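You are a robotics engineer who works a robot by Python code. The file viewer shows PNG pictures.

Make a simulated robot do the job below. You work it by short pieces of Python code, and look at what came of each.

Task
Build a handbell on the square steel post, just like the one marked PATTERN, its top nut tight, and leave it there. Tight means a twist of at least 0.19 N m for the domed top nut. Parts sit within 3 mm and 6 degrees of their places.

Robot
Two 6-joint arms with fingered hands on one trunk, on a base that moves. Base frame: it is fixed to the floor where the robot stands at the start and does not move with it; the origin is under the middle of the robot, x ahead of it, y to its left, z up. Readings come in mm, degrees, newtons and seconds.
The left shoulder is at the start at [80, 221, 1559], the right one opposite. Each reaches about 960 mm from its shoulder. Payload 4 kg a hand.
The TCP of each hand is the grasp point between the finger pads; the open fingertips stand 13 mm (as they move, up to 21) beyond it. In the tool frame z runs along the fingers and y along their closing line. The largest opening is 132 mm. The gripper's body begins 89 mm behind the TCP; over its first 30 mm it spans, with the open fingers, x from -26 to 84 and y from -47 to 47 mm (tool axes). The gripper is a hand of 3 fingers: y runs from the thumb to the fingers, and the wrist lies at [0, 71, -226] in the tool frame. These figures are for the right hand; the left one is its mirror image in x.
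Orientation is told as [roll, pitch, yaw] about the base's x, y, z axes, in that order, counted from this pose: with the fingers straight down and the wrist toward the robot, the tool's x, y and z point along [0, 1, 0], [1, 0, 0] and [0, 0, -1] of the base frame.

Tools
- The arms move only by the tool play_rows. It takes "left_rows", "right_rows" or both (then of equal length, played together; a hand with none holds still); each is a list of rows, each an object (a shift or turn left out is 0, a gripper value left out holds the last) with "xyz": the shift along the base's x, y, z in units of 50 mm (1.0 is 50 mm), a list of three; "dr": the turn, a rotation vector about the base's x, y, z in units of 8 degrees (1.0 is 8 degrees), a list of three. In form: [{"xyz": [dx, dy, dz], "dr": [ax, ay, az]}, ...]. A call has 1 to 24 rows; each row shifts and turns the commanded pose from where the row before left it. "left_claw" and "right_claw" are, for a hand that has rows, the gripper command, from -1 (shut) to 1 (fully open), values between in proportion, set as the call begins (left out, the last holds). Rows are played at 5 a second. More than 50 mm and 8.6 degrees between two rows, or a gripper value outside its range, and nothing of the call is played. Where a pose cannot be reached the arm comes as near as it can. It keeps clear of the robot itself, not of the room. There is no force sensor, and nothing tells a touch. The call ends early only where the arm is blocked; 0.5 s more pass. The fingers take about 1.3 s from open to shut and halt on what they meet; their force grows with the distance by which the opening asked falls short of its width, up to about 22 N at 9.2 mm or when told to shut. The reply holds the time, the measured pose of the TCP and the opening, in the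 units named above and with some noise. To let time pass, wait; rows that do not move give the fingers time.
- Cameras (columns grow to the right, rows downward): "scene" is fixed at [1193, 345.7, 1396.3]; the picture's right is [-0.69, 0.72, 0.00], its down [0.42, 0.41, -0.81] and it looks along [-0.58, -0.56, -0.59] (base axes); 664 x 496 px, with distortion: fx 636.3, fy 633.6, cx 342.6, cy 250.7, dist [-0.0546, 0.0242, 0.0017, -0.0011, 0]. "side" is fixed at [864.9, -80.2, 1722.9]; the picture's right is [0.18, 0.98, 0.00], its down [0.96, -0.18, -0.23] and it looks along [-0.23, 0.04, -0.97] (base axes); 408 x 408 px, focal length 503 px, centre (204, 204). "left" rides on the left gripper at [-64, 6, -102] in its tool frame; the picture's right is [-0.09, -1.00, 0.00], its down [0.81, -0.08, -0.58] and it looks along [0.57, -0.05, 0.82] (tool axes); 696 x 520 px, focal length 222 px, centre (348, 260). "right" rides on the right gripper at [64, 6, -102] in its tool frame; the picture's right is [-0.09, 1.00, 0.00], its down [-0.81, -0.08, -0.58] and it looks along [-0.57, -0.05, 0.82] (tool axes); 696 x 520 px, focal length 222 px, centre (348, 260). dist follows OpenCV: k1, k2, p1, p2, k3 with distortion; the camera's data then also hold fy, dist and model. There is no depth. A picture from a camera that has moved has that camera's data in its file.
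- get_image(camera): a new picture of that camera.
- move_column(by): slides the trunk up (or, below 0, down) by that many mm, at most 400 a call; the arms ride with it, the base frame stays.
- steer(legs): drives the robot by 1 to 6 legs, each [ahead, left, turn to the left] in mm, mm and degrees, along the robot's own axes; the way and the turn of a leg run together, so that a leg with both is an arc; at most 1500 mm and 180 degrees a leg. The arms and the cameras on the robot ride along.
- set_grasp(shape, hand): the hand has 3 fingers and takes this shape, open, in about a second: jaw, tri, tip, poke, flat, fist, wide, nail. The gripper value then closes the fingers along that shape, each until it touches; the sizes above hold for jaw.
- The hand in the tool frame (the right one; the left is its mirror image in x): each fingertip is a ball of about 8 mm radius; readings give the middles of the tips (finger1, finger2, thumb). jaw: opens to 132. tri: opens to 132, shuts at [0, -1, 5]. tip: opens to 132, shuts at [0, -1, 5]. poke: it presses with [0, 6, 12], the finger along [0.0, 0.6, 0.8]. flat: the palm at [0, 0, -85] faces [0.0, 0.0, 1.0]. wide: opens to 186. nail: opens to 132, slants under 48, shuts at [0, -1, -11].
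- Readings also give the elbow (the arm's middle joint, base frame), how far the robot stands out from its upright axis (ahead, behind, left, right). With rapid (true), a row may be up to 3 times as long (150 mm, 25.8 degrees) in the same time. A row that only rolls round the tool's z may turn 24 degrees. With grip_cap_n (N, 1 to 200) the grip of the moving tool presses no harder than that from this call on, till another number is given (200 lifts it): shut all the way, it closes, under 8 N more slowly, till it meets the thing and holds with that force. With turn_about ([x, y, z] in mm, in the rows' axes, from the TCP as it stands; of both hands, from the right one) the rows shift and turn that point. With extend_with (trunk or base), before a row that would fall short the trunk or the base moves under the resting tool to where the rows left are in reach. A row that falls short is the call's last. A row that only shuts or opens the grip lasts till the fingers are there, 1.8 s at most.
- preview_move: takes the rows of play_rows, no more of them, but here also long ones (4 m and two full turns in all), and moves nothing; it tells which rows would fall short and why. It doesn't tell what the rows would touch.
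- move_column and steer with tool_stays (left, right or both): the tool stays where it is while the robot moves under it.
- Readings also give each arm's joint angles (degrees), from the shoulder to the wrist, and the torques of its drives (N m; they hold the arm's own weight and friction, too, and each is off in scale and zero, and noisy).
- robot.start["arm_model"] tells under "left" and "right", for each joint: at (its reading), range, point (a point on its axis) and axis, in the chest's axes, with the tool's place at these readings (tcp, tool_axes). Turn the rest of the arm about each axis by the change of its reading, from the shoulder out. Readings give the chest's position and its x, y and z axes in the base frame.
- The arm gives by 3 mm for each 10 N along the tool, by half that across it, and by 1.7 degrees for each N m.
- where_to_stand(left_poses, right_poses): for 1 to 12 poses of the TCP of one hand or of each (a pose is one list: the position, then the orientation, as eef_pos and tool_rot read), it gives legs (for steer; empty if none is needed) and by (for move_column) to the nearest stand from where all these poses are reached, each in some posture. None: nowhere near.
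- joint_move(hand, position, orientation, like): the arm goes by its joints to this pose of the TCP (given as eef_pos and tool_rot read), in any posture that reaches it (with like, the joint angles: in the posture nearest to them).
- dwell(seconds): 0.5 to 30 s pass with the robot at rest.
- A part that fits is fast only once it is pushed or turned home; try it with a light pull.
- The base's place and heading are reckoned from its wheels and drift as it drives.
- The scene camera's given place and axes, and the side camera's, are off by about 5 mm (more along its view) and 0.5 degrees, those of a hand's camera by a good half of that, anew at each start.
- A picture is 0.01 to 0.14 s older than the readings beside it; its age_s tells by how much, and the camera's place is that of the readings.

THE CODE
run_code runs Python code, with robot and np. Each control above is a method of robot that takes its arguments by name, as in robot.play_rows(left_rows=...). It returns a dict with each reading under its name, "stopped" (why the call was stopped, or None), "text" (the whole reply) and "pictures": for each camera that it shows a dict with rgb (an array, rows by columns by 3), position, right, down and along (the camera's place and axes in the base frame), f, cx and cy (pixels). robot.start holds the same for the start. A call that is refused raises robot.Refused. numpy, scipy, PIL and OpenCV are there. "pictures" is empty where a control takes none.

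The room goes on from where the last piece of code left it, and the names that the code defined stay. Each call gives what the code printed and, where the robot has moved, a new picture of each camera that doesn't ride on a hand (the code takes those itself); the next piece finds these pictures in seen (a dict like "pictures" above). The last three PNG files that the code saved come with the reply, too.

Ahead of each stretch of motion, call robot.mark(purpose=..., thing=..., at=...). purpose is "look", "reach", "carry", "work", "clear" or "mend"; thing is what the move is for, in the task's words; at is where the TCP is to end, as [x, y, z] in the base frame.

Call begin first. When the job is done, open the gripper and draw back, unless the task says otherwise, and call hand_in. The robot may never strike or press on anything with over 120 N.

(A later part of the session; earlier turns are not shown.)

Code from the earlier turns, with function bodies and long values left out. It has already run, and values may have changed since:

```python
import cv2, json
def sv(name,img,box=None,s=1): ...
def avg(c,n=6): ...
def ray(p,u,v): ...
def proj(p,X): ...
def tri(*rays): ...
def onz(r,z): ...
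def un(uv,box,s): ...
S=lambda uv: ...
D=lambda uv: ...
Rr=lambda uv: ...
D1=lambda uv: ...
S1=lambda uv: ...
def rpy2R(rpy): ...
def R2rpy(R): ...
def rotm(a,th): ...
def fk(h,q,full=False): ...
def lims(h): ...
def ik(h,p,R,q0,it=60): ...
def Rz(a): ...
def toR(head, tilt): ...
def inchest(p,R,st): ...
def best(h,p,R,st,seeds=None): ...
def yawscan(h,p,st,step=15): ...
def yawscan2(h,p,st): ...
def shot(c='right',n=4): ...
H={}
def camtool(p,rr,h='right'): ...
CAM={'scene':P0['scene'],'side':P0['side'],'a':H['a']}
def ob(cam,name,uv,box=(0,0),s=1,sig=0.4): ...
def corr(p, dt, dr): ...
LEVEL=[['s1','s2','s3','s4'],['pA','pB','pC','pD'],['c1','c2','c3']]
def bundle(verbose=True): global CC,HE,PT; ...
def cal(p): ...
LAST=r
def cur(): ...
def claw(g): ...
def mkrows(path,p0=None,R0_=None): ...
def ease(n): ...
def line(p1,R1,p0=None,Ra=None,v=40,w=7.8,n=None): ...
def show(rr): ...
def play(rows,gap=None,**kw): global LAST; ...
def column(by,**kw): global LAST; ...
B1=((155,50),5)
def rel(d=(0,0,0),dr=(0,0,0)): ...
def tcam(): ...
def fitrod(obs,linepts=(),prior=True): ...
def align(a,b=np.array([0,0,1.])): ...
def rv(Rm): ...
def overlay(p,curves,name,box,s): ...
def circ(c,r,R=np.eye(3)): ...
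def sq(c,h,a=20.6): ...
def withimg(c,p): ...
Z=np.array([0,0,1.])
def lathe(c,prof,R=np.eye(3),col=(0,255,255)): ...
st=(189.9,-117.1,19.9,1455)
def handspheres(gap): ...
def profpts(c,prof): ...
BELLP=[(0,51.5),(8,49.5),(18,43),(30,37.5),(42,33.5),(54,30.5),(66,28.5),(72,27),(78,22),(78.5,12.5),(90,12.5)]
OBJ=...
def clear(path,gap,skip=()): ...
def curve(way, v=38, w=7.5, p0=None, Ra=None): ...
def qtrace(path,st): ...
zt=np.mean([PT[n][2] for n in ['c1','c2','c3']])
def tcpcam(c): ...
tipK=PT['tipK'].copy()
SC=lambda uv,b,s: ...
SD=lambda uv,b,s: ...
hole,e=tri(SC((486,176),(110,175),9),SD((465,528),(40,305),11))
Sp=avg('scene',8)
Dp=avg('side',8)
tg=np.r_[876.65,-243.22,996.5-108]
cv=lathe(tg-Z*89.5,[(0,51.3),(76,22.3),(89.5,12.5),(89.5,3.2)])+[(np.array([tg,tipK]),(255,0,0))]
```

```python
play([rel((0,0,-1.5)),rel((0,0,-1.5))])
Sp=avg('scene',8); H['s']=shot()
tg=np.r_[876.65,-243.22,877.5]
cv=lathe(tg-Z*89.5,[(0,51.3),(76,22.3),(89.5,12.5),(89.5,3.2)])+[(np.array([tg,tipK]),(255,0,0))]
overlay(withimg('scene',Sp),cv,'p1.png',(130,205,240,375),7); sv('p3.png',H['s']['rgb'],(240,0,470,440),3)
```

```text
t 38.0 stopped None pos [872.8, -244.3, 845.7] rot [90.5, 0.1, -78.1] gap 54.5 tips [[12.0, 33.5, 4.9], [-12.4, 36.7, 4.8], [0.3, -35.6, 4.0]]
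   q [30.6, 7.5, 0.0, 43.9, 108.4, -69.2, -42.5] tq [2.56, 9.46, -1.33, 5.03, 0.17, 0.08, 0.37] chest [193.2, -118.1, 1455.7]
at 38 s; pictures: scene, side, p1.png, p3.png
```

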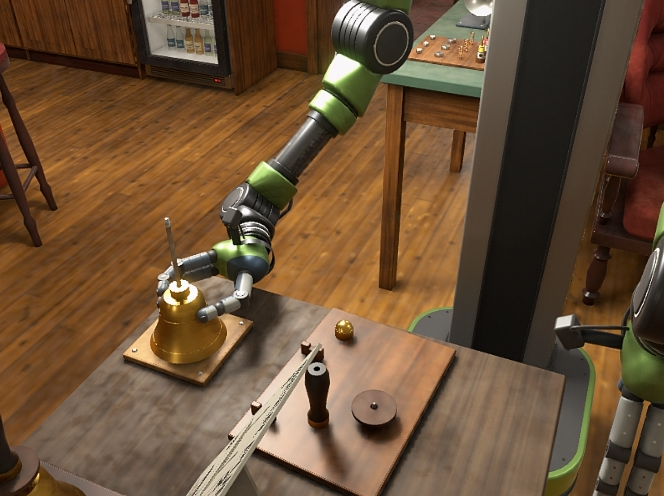

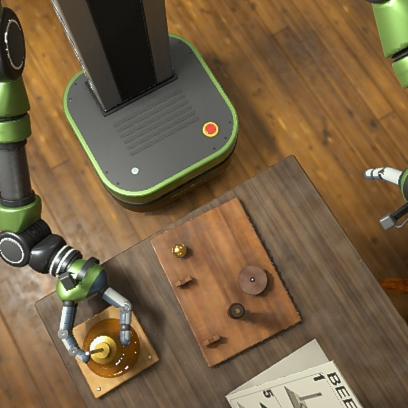

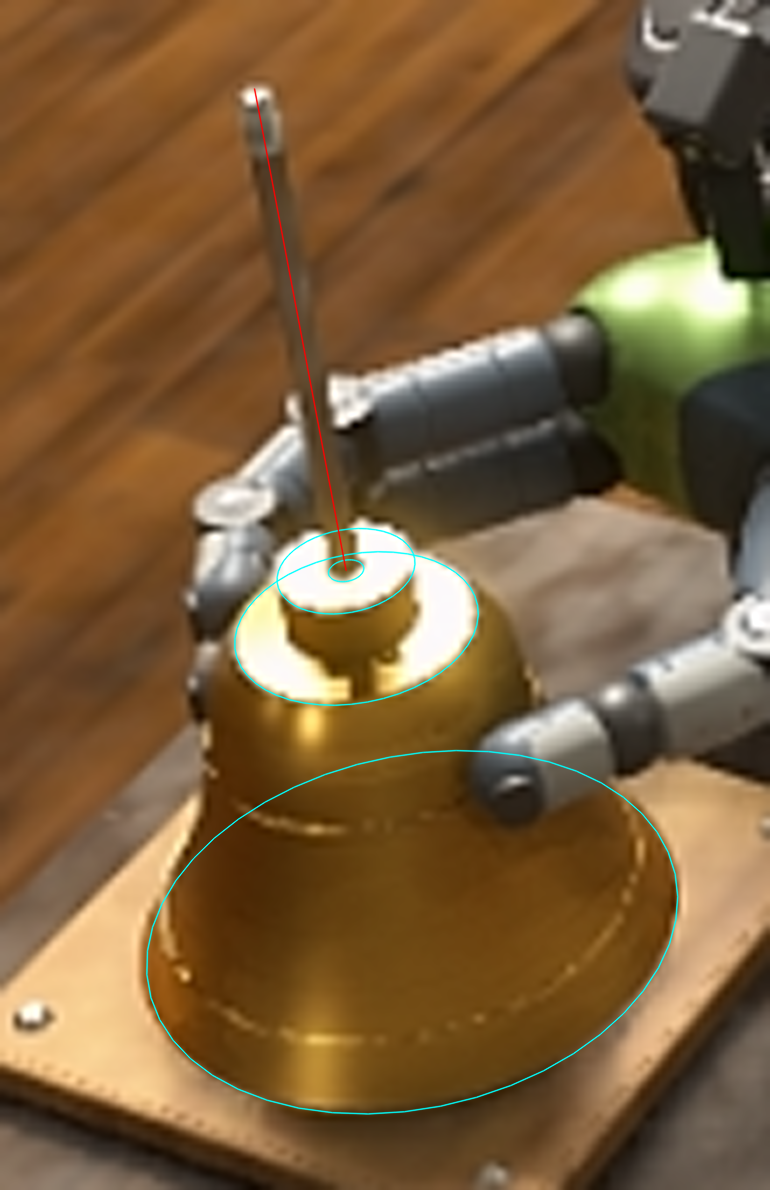

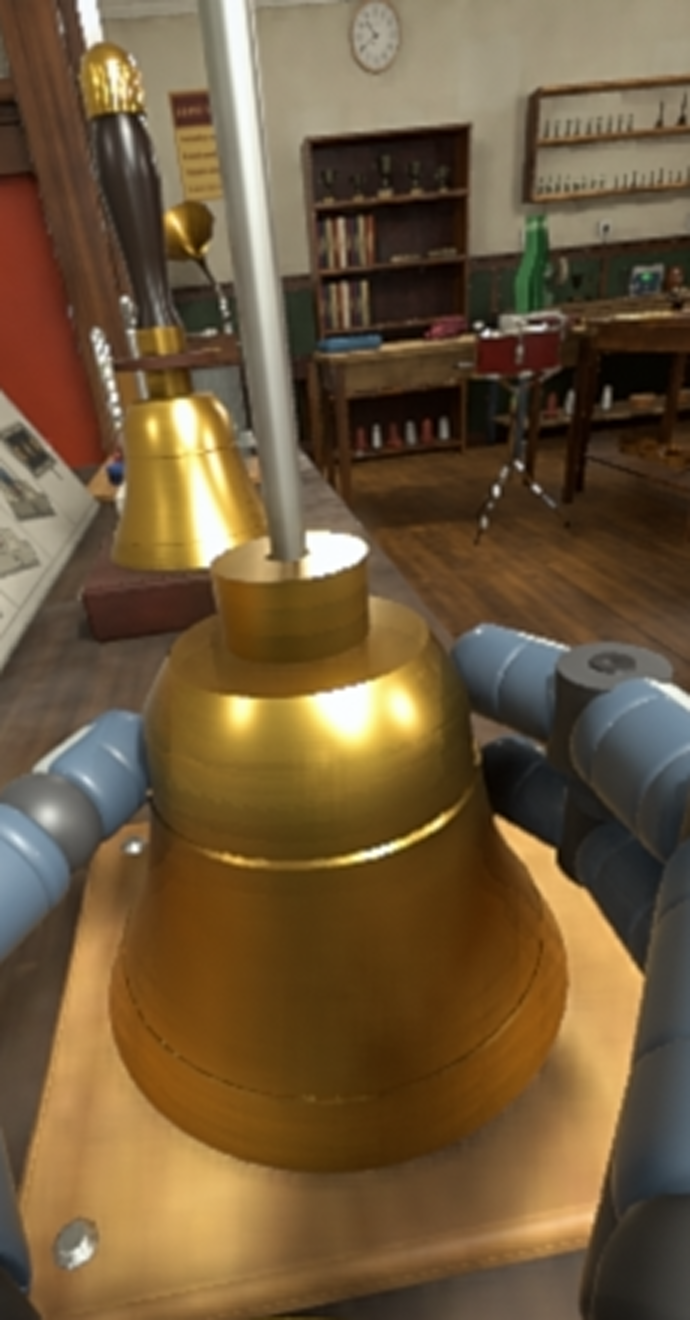

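```python
def edgefit(cam,c0,r0,sign=None):
    # radial edge search round a projected circle
    img=cv2.GaussianBlur(cam['rgb'].astype(np.float32),(0,0),.6); out=[]
    for t in np.linspace(0,2*np.pi,60,endpoint=False):
        rs=np.linspace(r0-3,r0+3,25); X=np.array(c0)+rs[:,None]*np.array([np.cos(t),np.sin(t),0]); uv=proj(cam,X).astype(np.float32)
        v=cv2.remap(img,uv[None,:,0],uv[None,:,1],cv2.INTER_CUBIC)[0]; g=np.linalg.norm(np.gradient(v,axis=0),axis=1); i=g.argmax()
        if 0<i<24: out.append(uv[i])
    return np.array(out)
dc=np.r_[PT['peg'][:2],805.]
cv=lathe(dc,[(0,27),(-4,27),(0,3.5)])
overlay(CC['scene'],cv,'p1.png',(345,383,405,435),18); overlay(CC['b'],cv,'p2.png',(213,168,278,230),16)
overlay(CC['d'],cv,'p3.png',(170,230,240,300),14)
for hh in [0,10,20]:
    print(hh,[np.round(q) for q in best('right',(804,30,808),toR(hh,20),st,seeds=[[0,20,60,40,-70,60]])],[np.round(q) for q in best('right',(876,-243,1005),toR(hh,20),st,seeds=[[0,20,60,40,-70,60]])],[np.round(q) for q in best('right',(876,-243,885),toR(hh,20),st,seeds=[[0,20,60,40,-70,60]])])
```

```text
0 [array([-14.,  15.,  68.,  32., -48., 102.])] [array([ 22.,  15., 100.,  41., -95.,  92.])] [array([ 22.,  12.,  84.,  41., -81.,  80.])]
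10 [array([-11.,  16.,  66.,  38., -55.,  89.])] [array([  23.,   17.,   97.,   44., -102.,   84.])] [array([ 23.,  14.,  81.,  43., -88.,  71.])]
20 [array([-10.,  17.,  64.,  42., -62.,  78.])] [array([  24.,   20.,   94.,   47., -108.,   76.])] [array([ 24.,  17.,  77.,  44., -95.,  62.])]
at 38 s; pictures: p1.png, p2.png, p3.png
```

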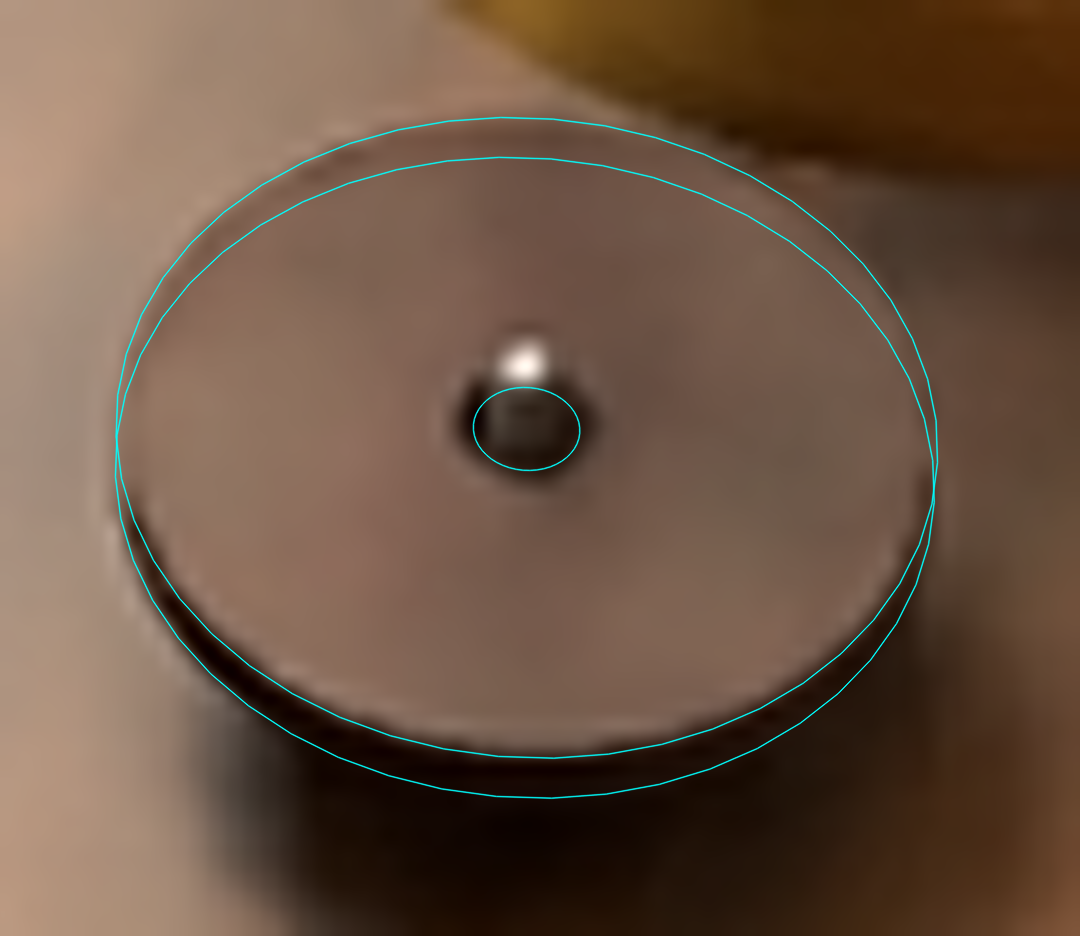

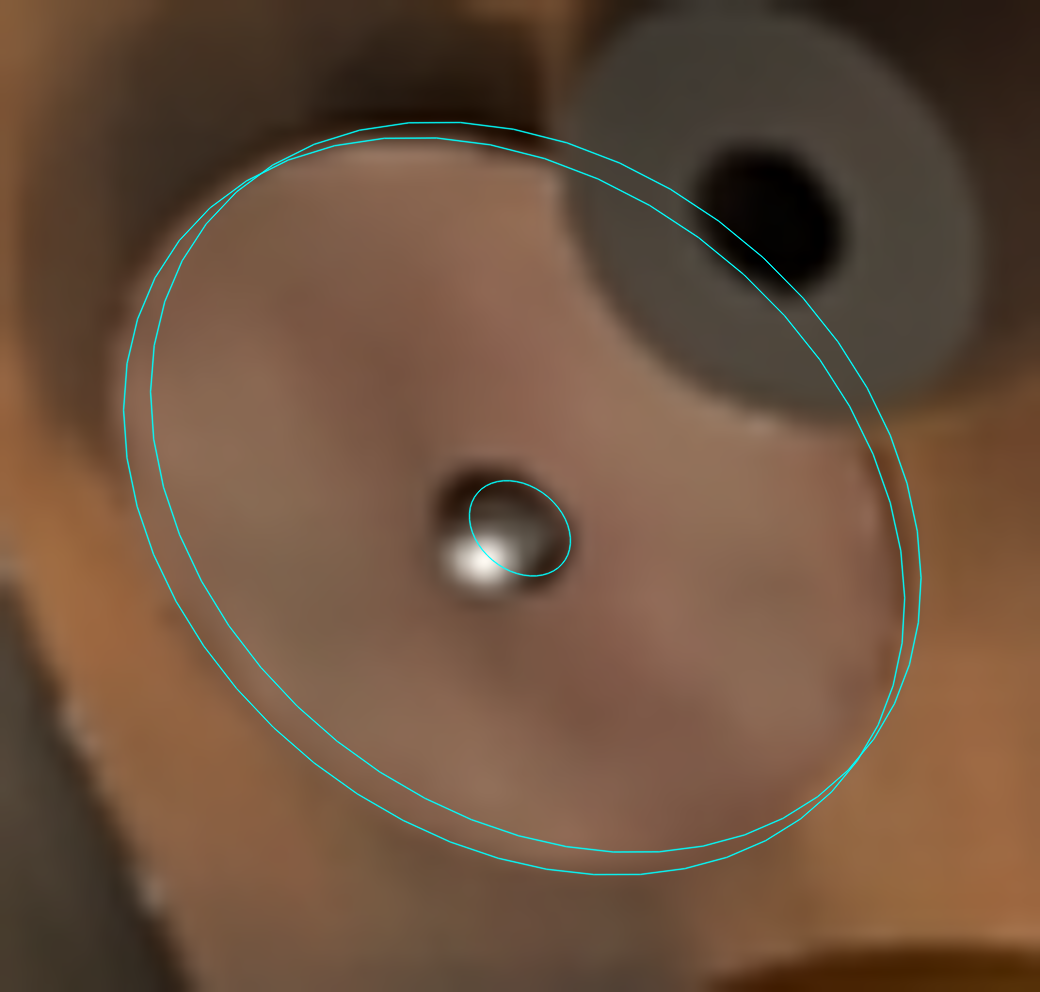

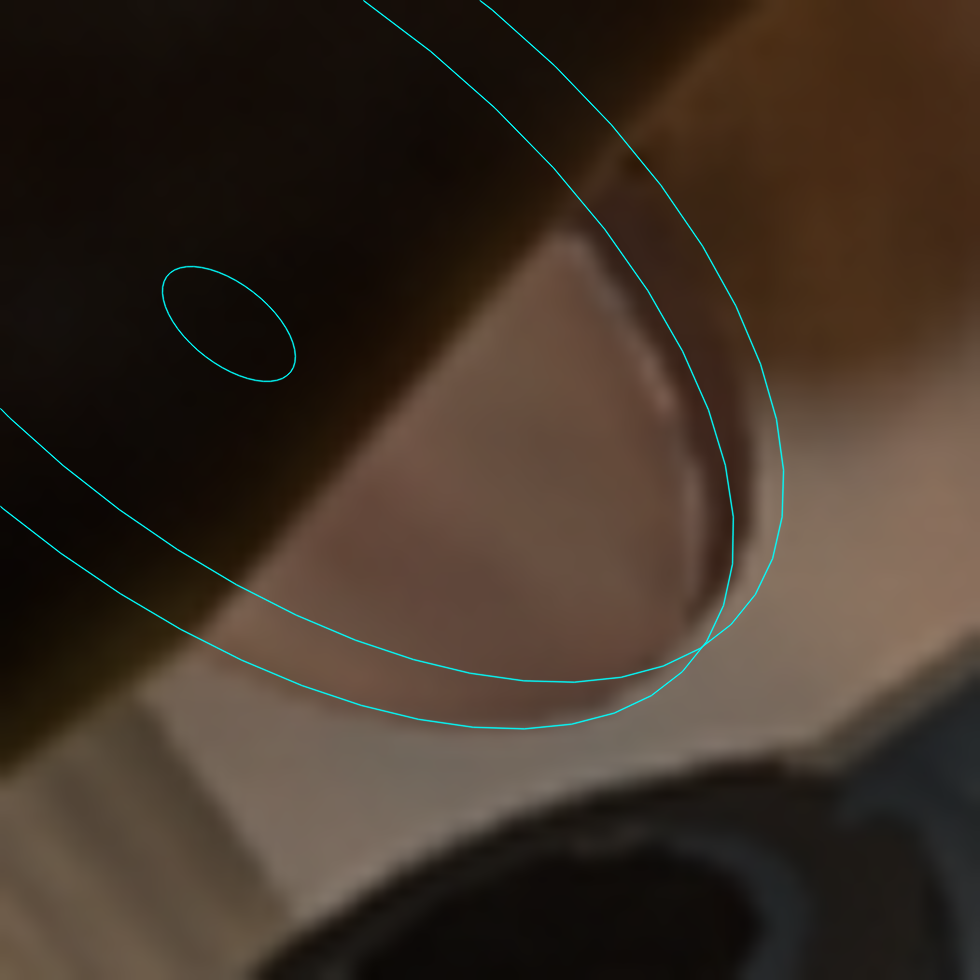

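```python
dc=np.array([804.8,30.9,804.0])
rodxy=np.array([876.65,-243.2])
OBJ['bell']=profpts([*rodxy,789.3],BELLP); OBJ['post']=profpts([*rodxy,879],[(0,2.5),(50,2.5),(106,2.5)]); OBJ['disc']=profpts([*dc[:2],zt],[(0,12),(14,12),(14,27),(18,27),(18,3),(23,3)])
Rd=toR(0,12); gd=dc-Rd@np.array([0,-1.,4.7]); pre=gd+np.array([-6,0,32])
p,R=cur()
way=[(p-R[:,2]*42+Z*6,R),(p-R[:,2]*72+np.array([0,25,25]),toR(10,80)),((785,-110,895),toR(5,50)),((785,0,875),toR(1,22)),(pre,Rd)]
path=curve(way); print(len(path),clear(path,74)); print(qtrace(path,st)); print(clear(line(gd,Rd,pre,Rd,v=8),74))
print(robot.preview_move(right_rows=mkrows(path))['text'])
```

```text
13 {'bell': (8.5, 0), 'nut': (69.9, 9), 'handle': (23.3, 12), 'disc': (26.2, 12), 'post': (43.8, 0), 'rest1': (57.9, 9), 'rest2': (83.3, 12), 'table': (30.1, 0), 'sheet': (99.9, 12)}
[[ 32.   5.  47. 107. -70. -41.   0.]
 [ 34.  -4.  61. 103. -69. -34.   0.]
 [ 31. -11.  76.  96. -61. -19.   0.]
 [ 25. -15.  86.  88. -53.  -3.   0.]
 [ 17. -16.  94.  77. -46.  15.   0.]
 [  8. -16.  99.  63. -41.  38.   0.]
 [  1. -13. 101.  48. -41.  60.   0.]
 [ -3. -10. 101.  37. -45.  77.   0.]
 [ -7.  -5.  99.  31. -50.  90.   0.]
 [-10.   1.  95.  28. -55.  99.   0.]
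 [-12.   6.  89.  28. -59. 106.   0.]
 [-12.  13.  79.  30. -61. 109.   0.]
 [-12.  17.  71.  32. -60. 109.   0.]]
{'bell': (175.4, 4), 'nut': (73.1, 4), 'handle': (18.4, 4), 'disc': (8.5, 4), 'post': (166.7, 4), 'rest1': (52.4, 4), 'rest2': (72.9, 4), 'table': (4.8, 4), 'sheet': (97.9, 4)}
every row is in reach
right fingertips at the last pose, as now bent (base frame): [[811.0, -2.0, 835.0], [787.0, -6.0, 830.0], [799.0, 67.0, 834.0]]
at 38 s; pictures: scene, side
```

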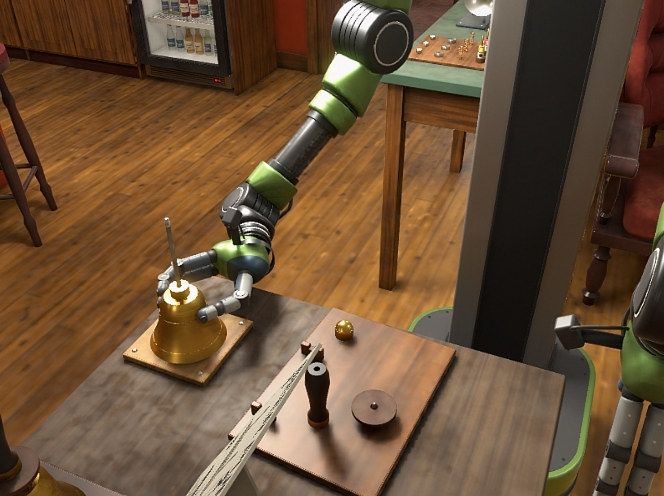

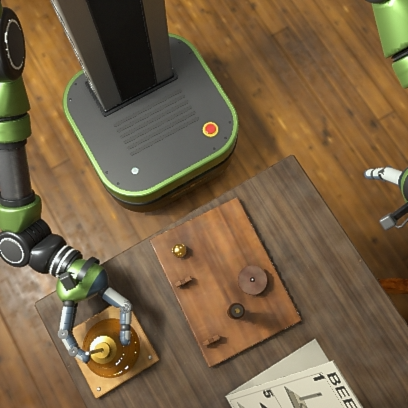

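```python
p,R=cur()
robot.mark(purpose='clear',thing='bell',at=[float(v) for v in way[0][0]])
play([rel((0,0,2.5)),rel(),rel(-R[:,2]*14+Z*2),rel(-R[:,2]*28+Z*4)],gap=74)
H['t']=shot()
robot.mark(purpose='reach',thing='guard disc',at=[float(v) for v in gd])
path=curve(way[1:]); print(clear(path,74))
play(mkrows(path))
H['u']=shot(); sv('t.png',H['t']['rgb'],(200,0,500,400),3)
overlay(cal(H['u']),lathe(dc,[(2,27),(-2,27),(2,4.3)]),'u.png',(150,60,600,400),3)
```

```text
t 39.5 stopped None pos [830.6, -251.5, 851.4] rot [90.1, 0.1, -78.2] gap 73.5 tips [[12.2, 44.5, 5.2], [-12.6, 46.7, 5.6], [0.5, -46.1, 4.0]]
   q [33.6, -1.0, 0.0, 56.1, 104.9, -70.3, -37.6] tq [3.05, 8.12, -1.61, 8.51, 0.87, -0.6, -0.29] chest [193.8, -118.3, 1454.3]
{'bell': (26.6, 0), 'nut': (69.8, 8), 'handle': (23.3, 11), 'disc': (26.2, 11), 'post': (53.9, 0), 'rest1': (57.6, 8), 'rest2': (83.3, 11), 'table': (36.8, 11), 'sheet': (99.9, 11)}
t 43.1 stopped None pos [800.9, 28.8, 841.4] rot [11.8, 0.4, -90.0] gap 73.5 tips [[12.2, 44.5, 5.2], [-12.6, 46.7, 5.6], [0.5, -46.1, 4.0]]
   q [-11.9, 16.3, 0.0, 72.8, 32.3, -60.7, 108.6] tq [3.82, 15.89, -0.68, 11.02, 0.39, 0.23, -0.21] chest [195.6, -117.8, 1456.1]
at 43 s; pictures: scene, side, t.png, u.png
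```

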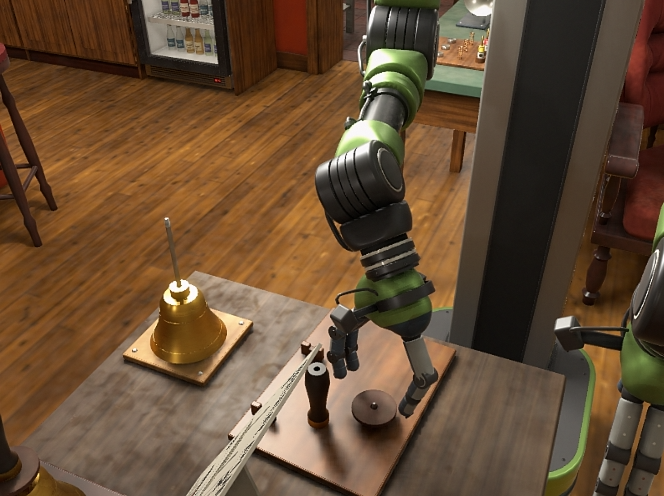

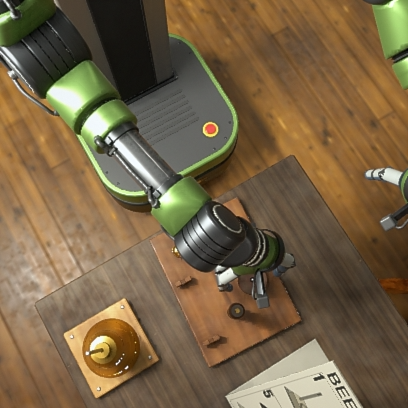

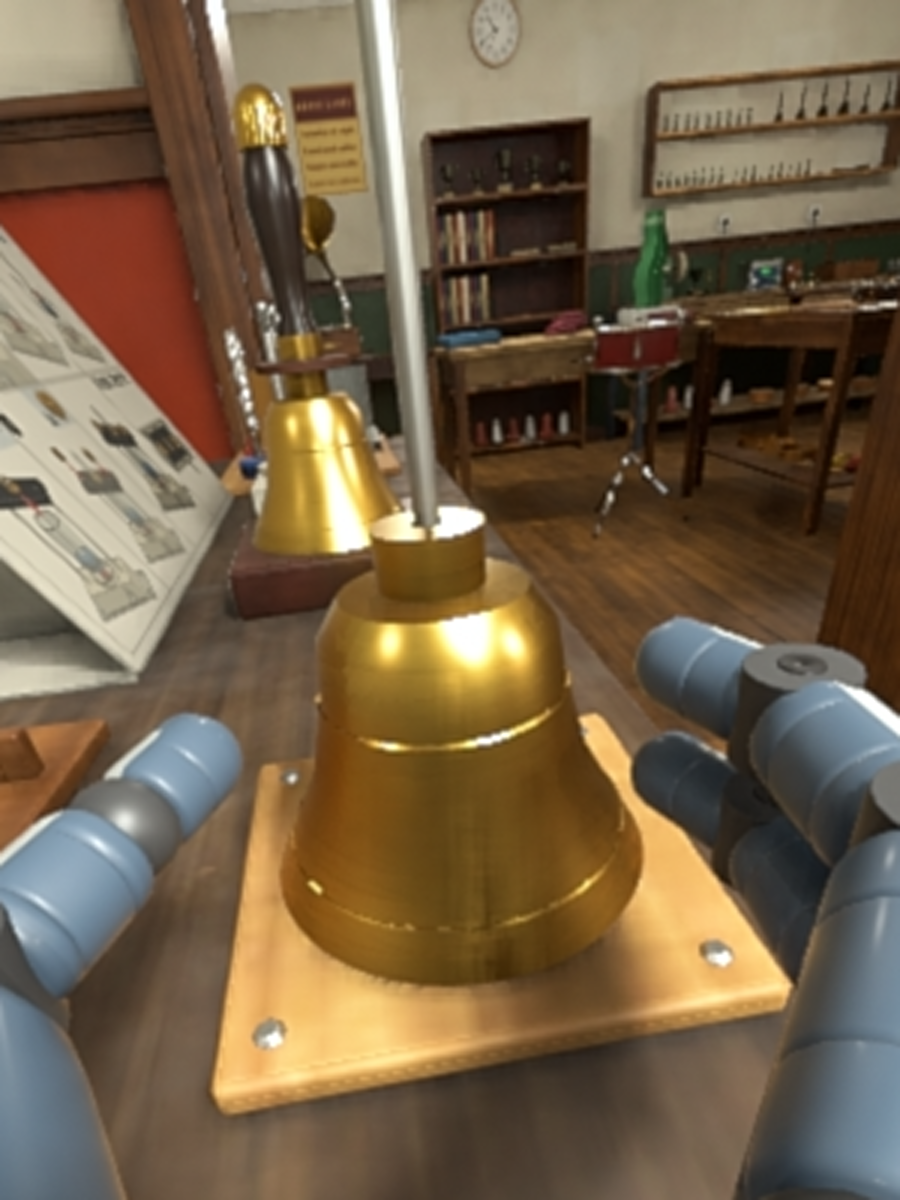

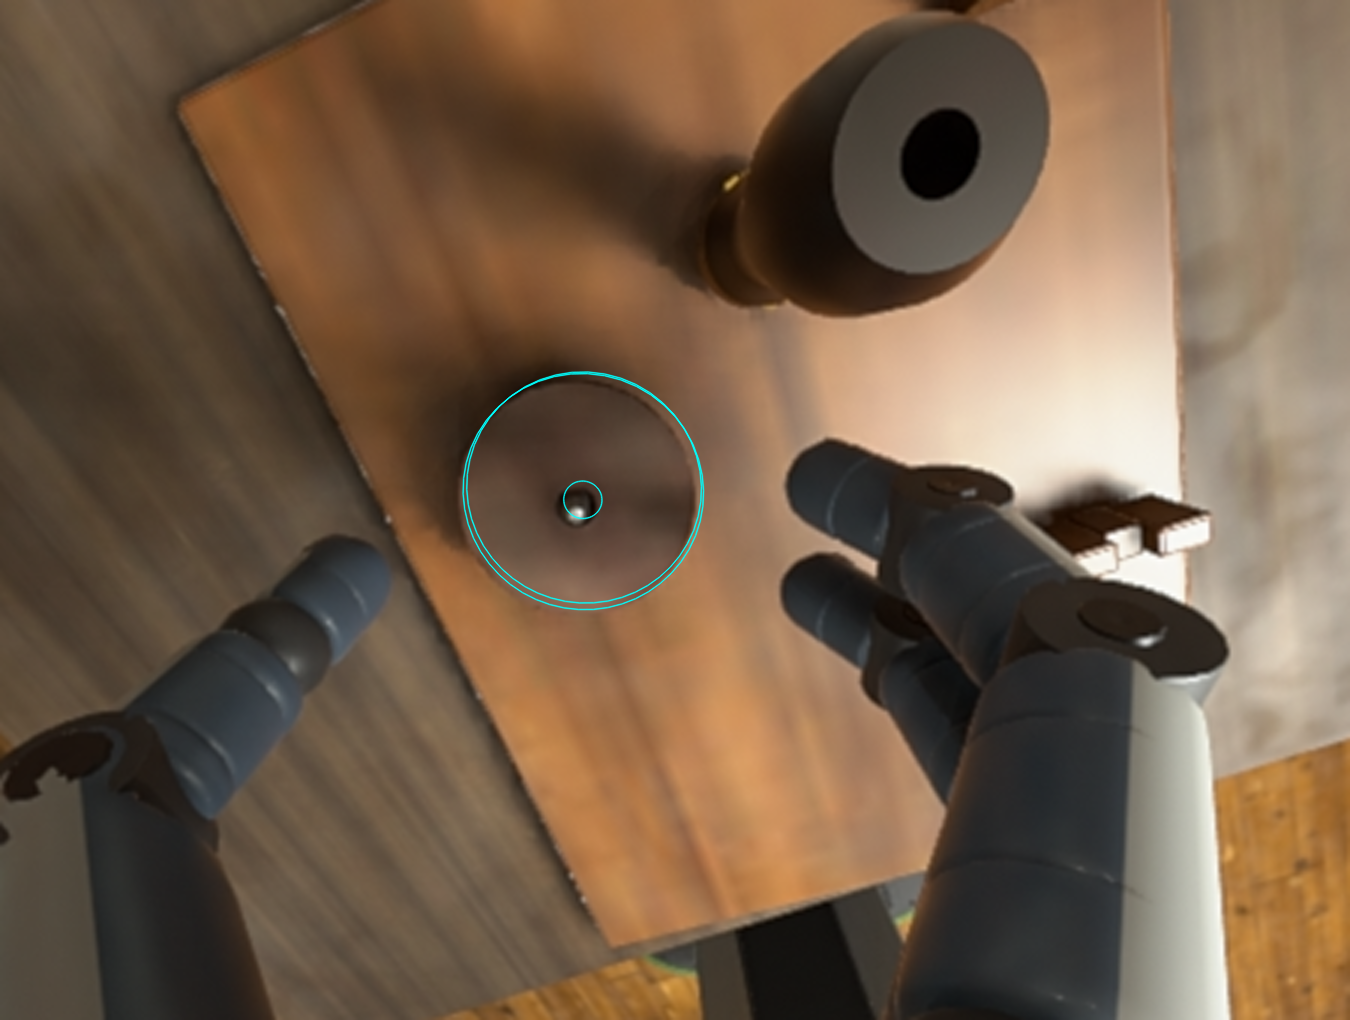

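```python
CAM['u']=H['u']; U1=((150,60),3)
ob('u','handlehole',(940,153),*U1,.4);ob('u','c2',(612,946),*U1,.8);ob('u','disc',(577,504),*U1,.5);ob('u','c4',(179,106),*U1,.9);ob('b','c4',(46,222),*B1,.8);ob('side','c4',(857,703),(130,180),5,.7)
ob('scene','disc',(527,428),(345,383),18,.25);ob('b','disc',(504,529),(213,168),16,.3);ob('side','disc',(613,499),(130,180),5,.3)
LEVEL[2].append('c4')
bundle(False); print(PT['disc'],PT['handlehole'],PT['tipK'],HE)
pc_,Rc_=tcpcam('u'); print(pc_,cur()[0])
dc=PT['disc']-Z*2; gd=dc-Rd@np.array([0,-1.,4.7]); d=gd-(pc_*.6+cur()[0]*.4); print(d)
play([rel(d*.4),rel(d*.38),rel(d*.22)])
H['v']=shot(); Sv=avg('scene')
p,R=cur()
cv=[(circ(p+R@np.array(t),8,np.stack([CC['scene'][k] for k in('right','down','along')],1)),(255,0,0)) for t in LAST['right_fingertips']]+lathe(dc,[(2,27)])
overlay(withimg('scene',Sv),cv,'v1.png',(315,350,445,450),9)
overlay(cal(H['v']),lathe(dc,[(2,27),(-2,27),(2,4.3)]),'v2.png',(220,160,480,340),5)
```

```text
[804.68  31.76 806.17] [854.92 -11.57 877.13] [ 876.96 -242.9   984.14] [ 2.29 -0.7  -1.19  0.03  0.01 -0.39]
[800.58  28.97 839.57] [800.9  28.8 841.4]
[  2.99   1.85 -31.53]
t 44.1 stopped None pos [803.7, 30.0, 809.2] rot [11.8, 0.4, -90.0] gap 73.5 tips [[12.2, 44.5, 5.2], [-12.6, 46.7, 5.6], [0.5, -46.1, 4.0]]
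   q [-11.9, 17.9, 0.0, 65.1, 34.3, -55.6, 104.8] tq [3.73, 15.67, -0.54, 10.53, 0.46, 0.21, -0.08] chest [195.7, -117.7, 1456.1]
at 44 s; pictures: scene, side, v1.png, v2.png
```

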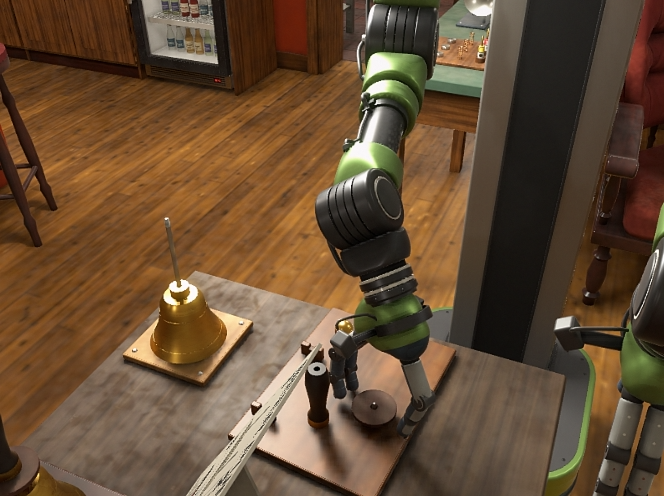

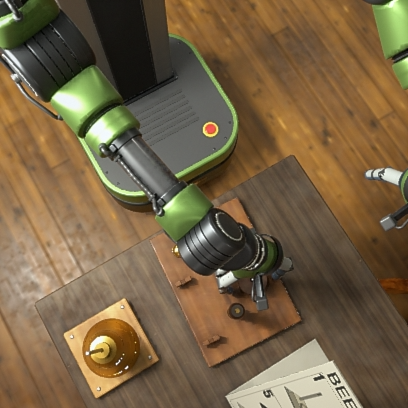

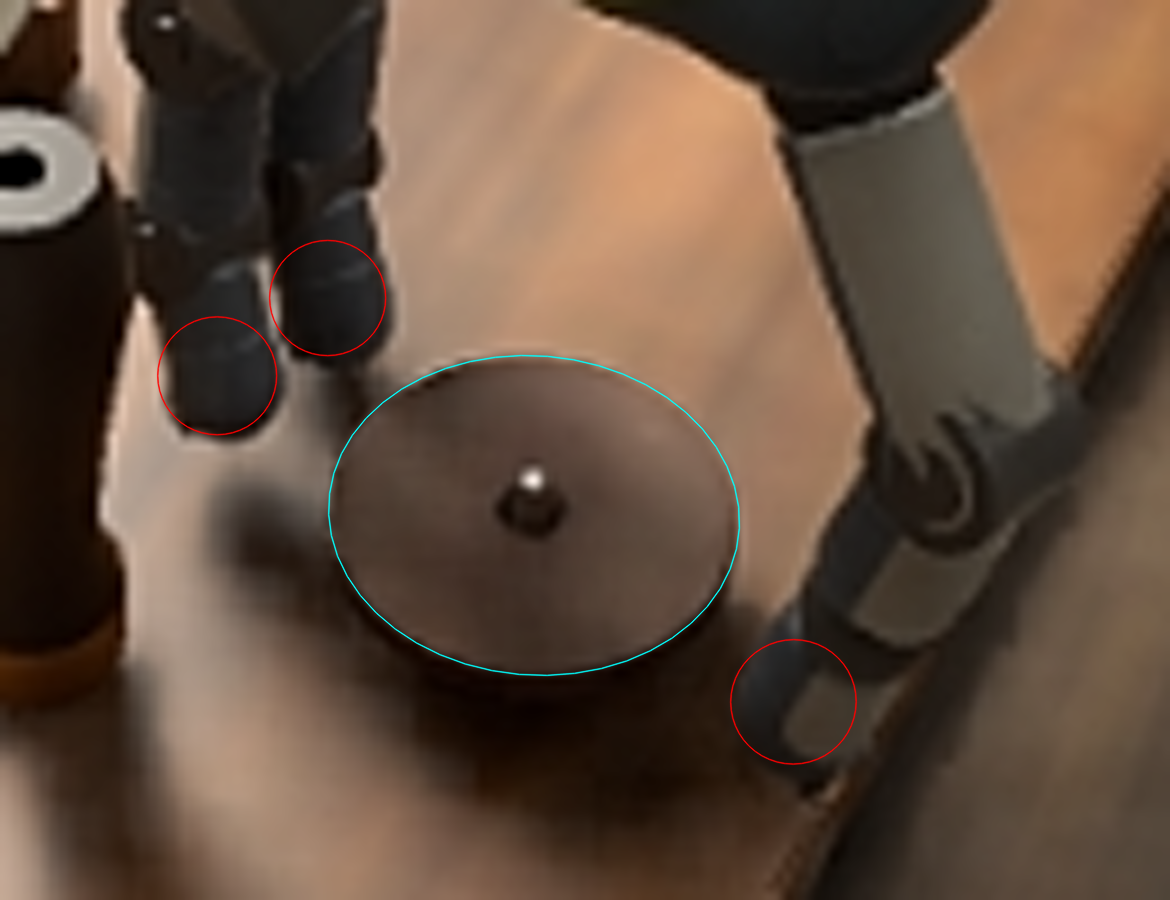

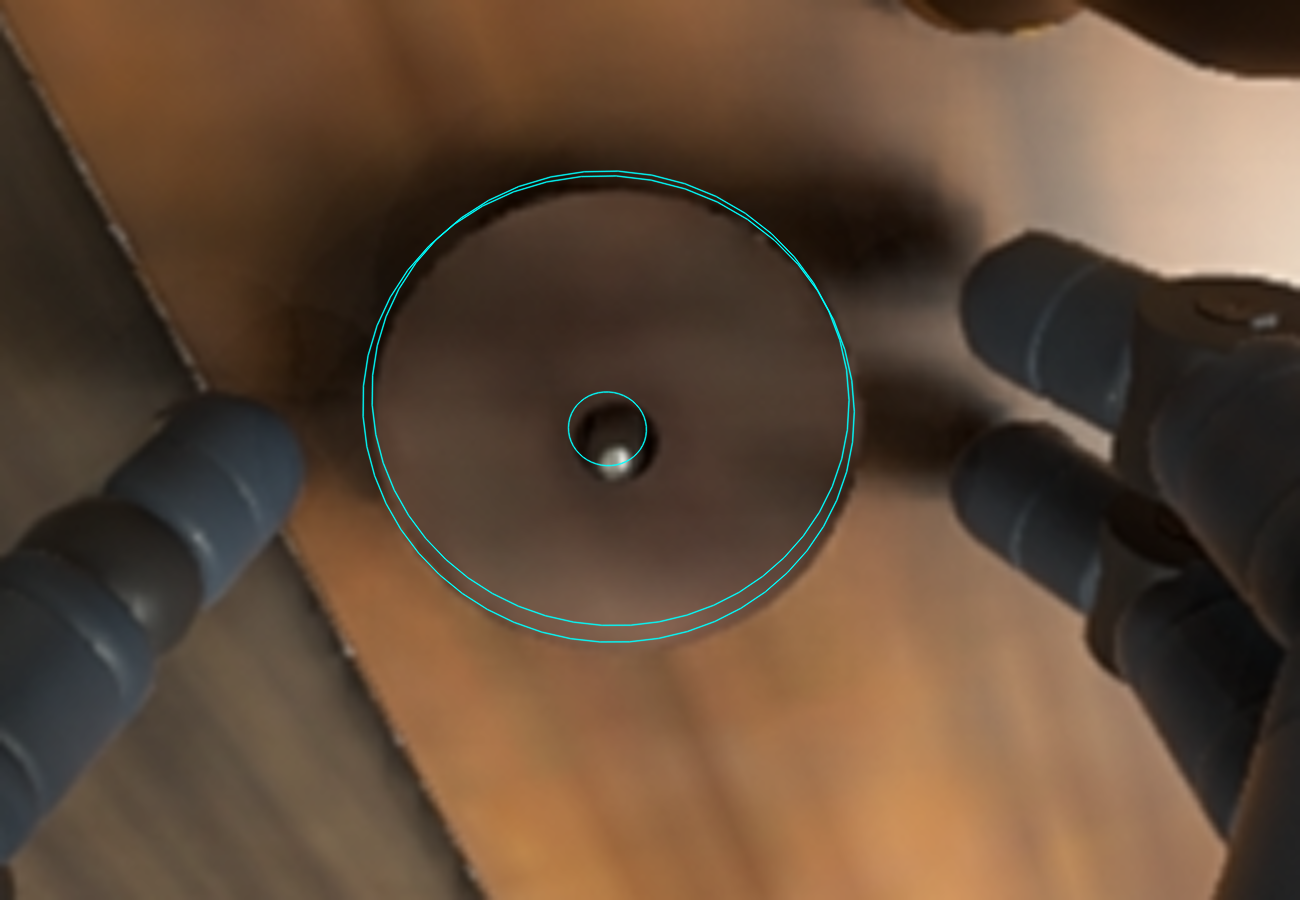

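```python
play([rel()],gap=0,grip_cap_n=7)
H['w']=shot()
robot.mark(purpose='carry',thing='guard disc',at=[float(rodxy[0]),float(rodxy[1]),888])
play([rel((0,0,5)),rel((0,0,10)),rel((-3,0,15))])
H['x']=shot(); Sx=avg('scene')
sv('w.png',H['w']['rgb'],(220,160,480,340),4); sv('x.png',H['x']['rgb'],(220,160,480,340),4); sv('x2.png',Sx['rgb'],(315,330,445,450),8)
```

```text
t 46.3 stopped None pos [803.6, 30.3, 809.2] rot [11.9, 0.4, -90.0] gap 47.3 tips [[12.1, 31.1, 5.8], [-11.7, 30.7, 4.6], [-0.7, -32.3, 4.0]]
   q [-11.9, 17.9, 0.0, 65.1, 34.3, -55.6, 104.7] tq [3.29, 15.15, -0.66, 10.64, 0.03, 0.2, -0.11] chest [195.7, -117.6, 1456.1]
t 47.4 stopped None pos [798.6, 30.7, 838.8] rot [11.9, 0.4, -90.0] gap 46.7 tips [[12.1, 31.1, 5.8], [-11.7, 30.7, 4.6], [-0.7, -32.3, 4.0]]
   q [-12.1, 16.2, 0.0, 72.8, 32.2, -60.5, 108.8] tq [3.04, 15.29, -1.01, 10.95, 0.18, 0.09, -0.05] chest [195.5, -117.8, 1456.1]
at 47 s; pictures: scene, side, w.png, x.png, x2.png
```

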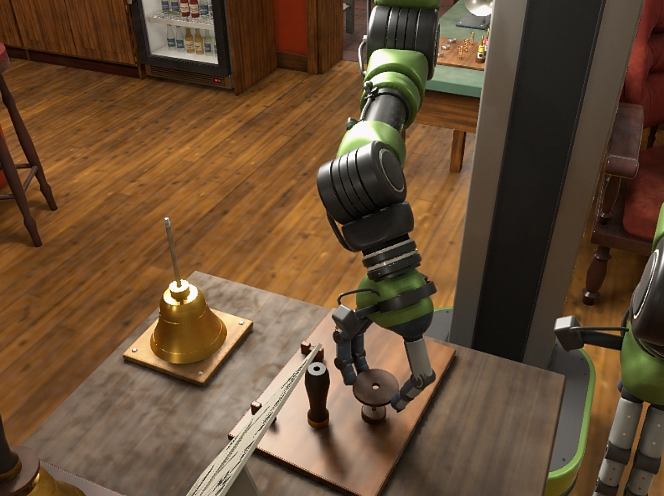

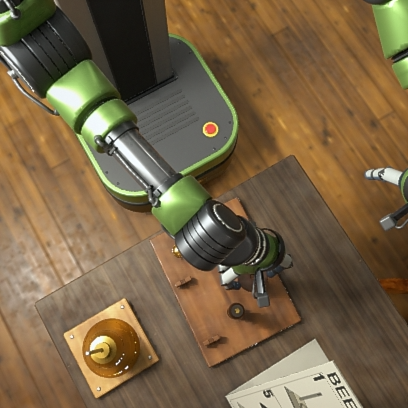

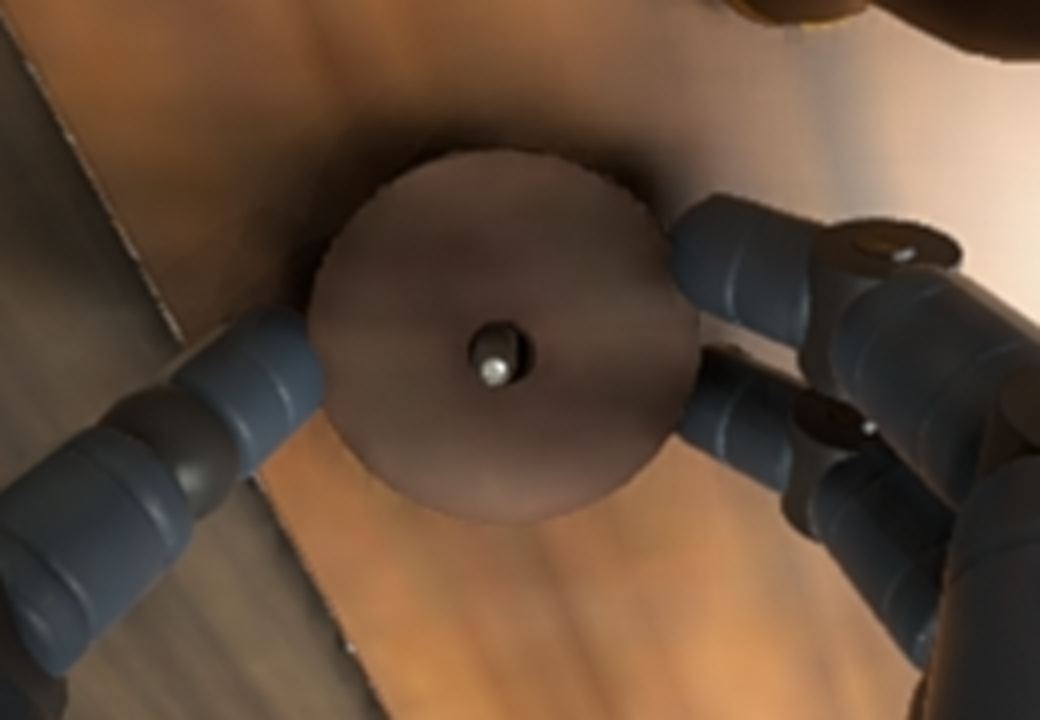

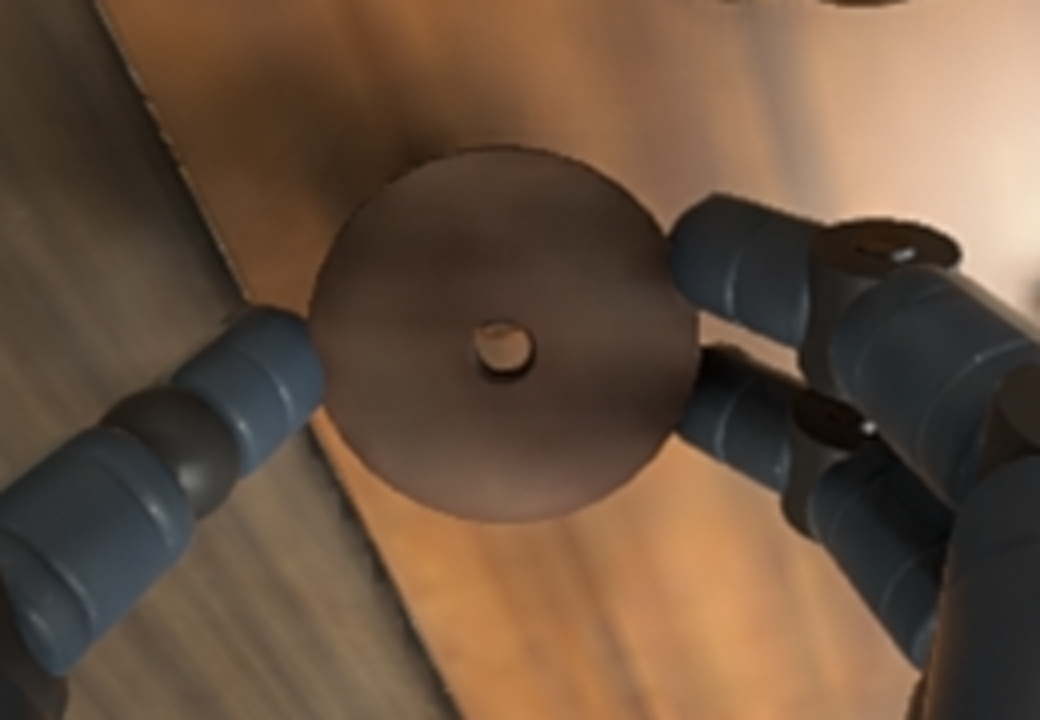

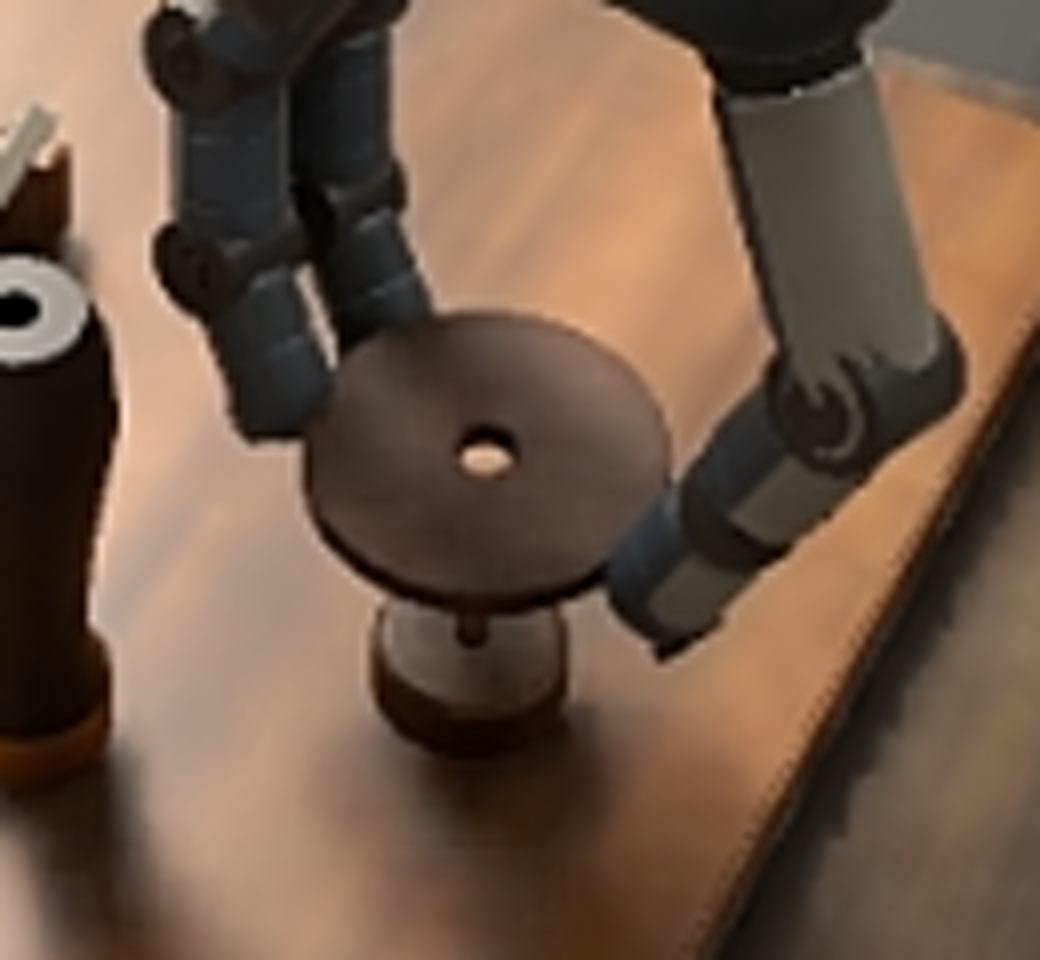

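```python
p,R=cur()
o,d=ray(tcam(),*un((504,351),(220,160),4)); nrm=R.T@Z
dtool=o+d*((np.array([0,0,4.7])+2*nrm-o)@nrm)/(d@nrm); print('disc top centre in tool',dtool, tri(SC((486,451),(315,330),8),ray(cal(H['x']),*un((504,351),(220,160),4))),p+R@dtool)
rodxy=PT['tipK'][:2].copy()
top=np.r_[rodxy,1000]-Rd@dtool
way=[(p+np.array([-4,-12,60]),Rd),((822,-85,985),Rd),(top+np.array([-16,62,12]),Rd),(top+np.array([-2,10,8]),Rd),(top,Rd)]
path=curve(way,v=36); print(len(path),clear(path,48,skip=['disc'])); print(qtrace(path,st)[:,4])
print(robot.preview_move(right_rows=mkrows(path))['text'])
```

```text
disc top centre in tool [0.46 0.59 2.75] (array([800.07,  29.53, 836.66]), [0.74, 0.74]) [799.61  30.12 836.2 ]
12 {'bell': (109.2, 11), 'nut': (95.5, 0), 'handle': (24.5, 0), 'post': (18.5, 10), 'rest1': (79.3, 0), 'rest2': (96.4, 0), 'table': (53.3, 0), 'sheet': (100.0, 0)}
[ -63.  -68.  -74.  -79.  -83.  -87.  -91.  -94.  -97.  -99. -101. -101.]
every row is in reach
right fingertips at the last pose, as now bent (base frame): [[890.0, -273.0, 999.0], [866.0, -273.0, 995.0], [877.0, -209.0, 998.0]]
at 47 s; pictures: scene, side
```

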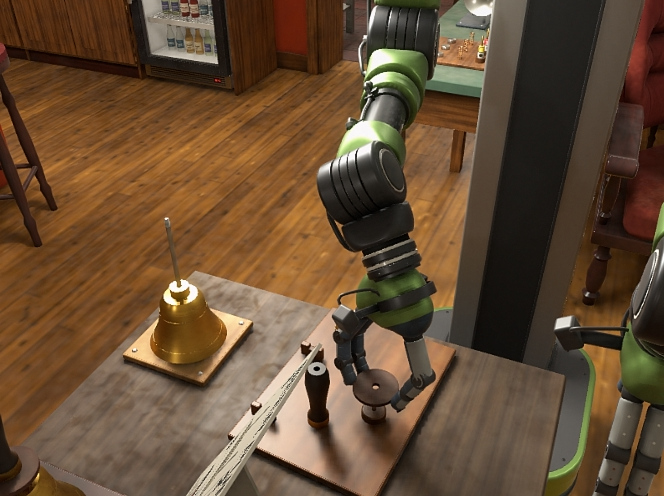

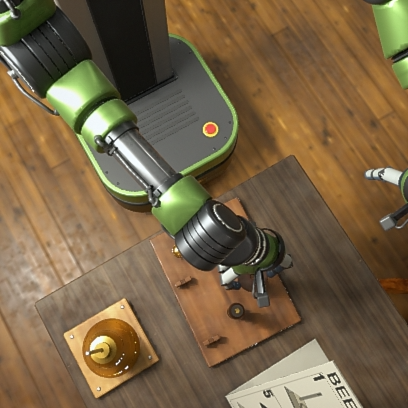

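```python
Sk2=avg('scene',8); Dk2=avg('side',8)
play(mkrows(path))
H['y']=shot(); Sy=avg('scene',8); Dy=avg('side',8)
cv=lathe(np.r_[rodxy,1000],[(0,27),(0,4.3)])+[(np.array([np.r_[rodxy,879],np.r_[rodxy,984]]),(255,0,0))]
overlay(withimg('scene',Sy),cv,'p1.png',(125,170,205,250),13); overlay(withimg('side',Dy),cv,'p2.png',(50,320,120,385),15); overlay(cal(H['y']),cv,'p3.png',(220,130,480,340),4)
```

```text
t 51.0 stopped None pos [876.9, -243.0, 1003.2] rot [11.8, -0.1, -89.9] gap 46.8 tips [[12.1, 31.1, 5.8], [-11.7, 30.7, 4.6], [-0.7, -32.3, 4.0]]
   q [21.6, 19.5, 0.0, 95.9, 41.1, -101.2, 97.4] tq [2.46, 15.15, -0.42, 10.32, 0.39, 0.09, -0.01] chest [195.1, -118.8, 1454.3]
at 51 s; pictures: scene, side, p1.png, p2.png, p3.png
```

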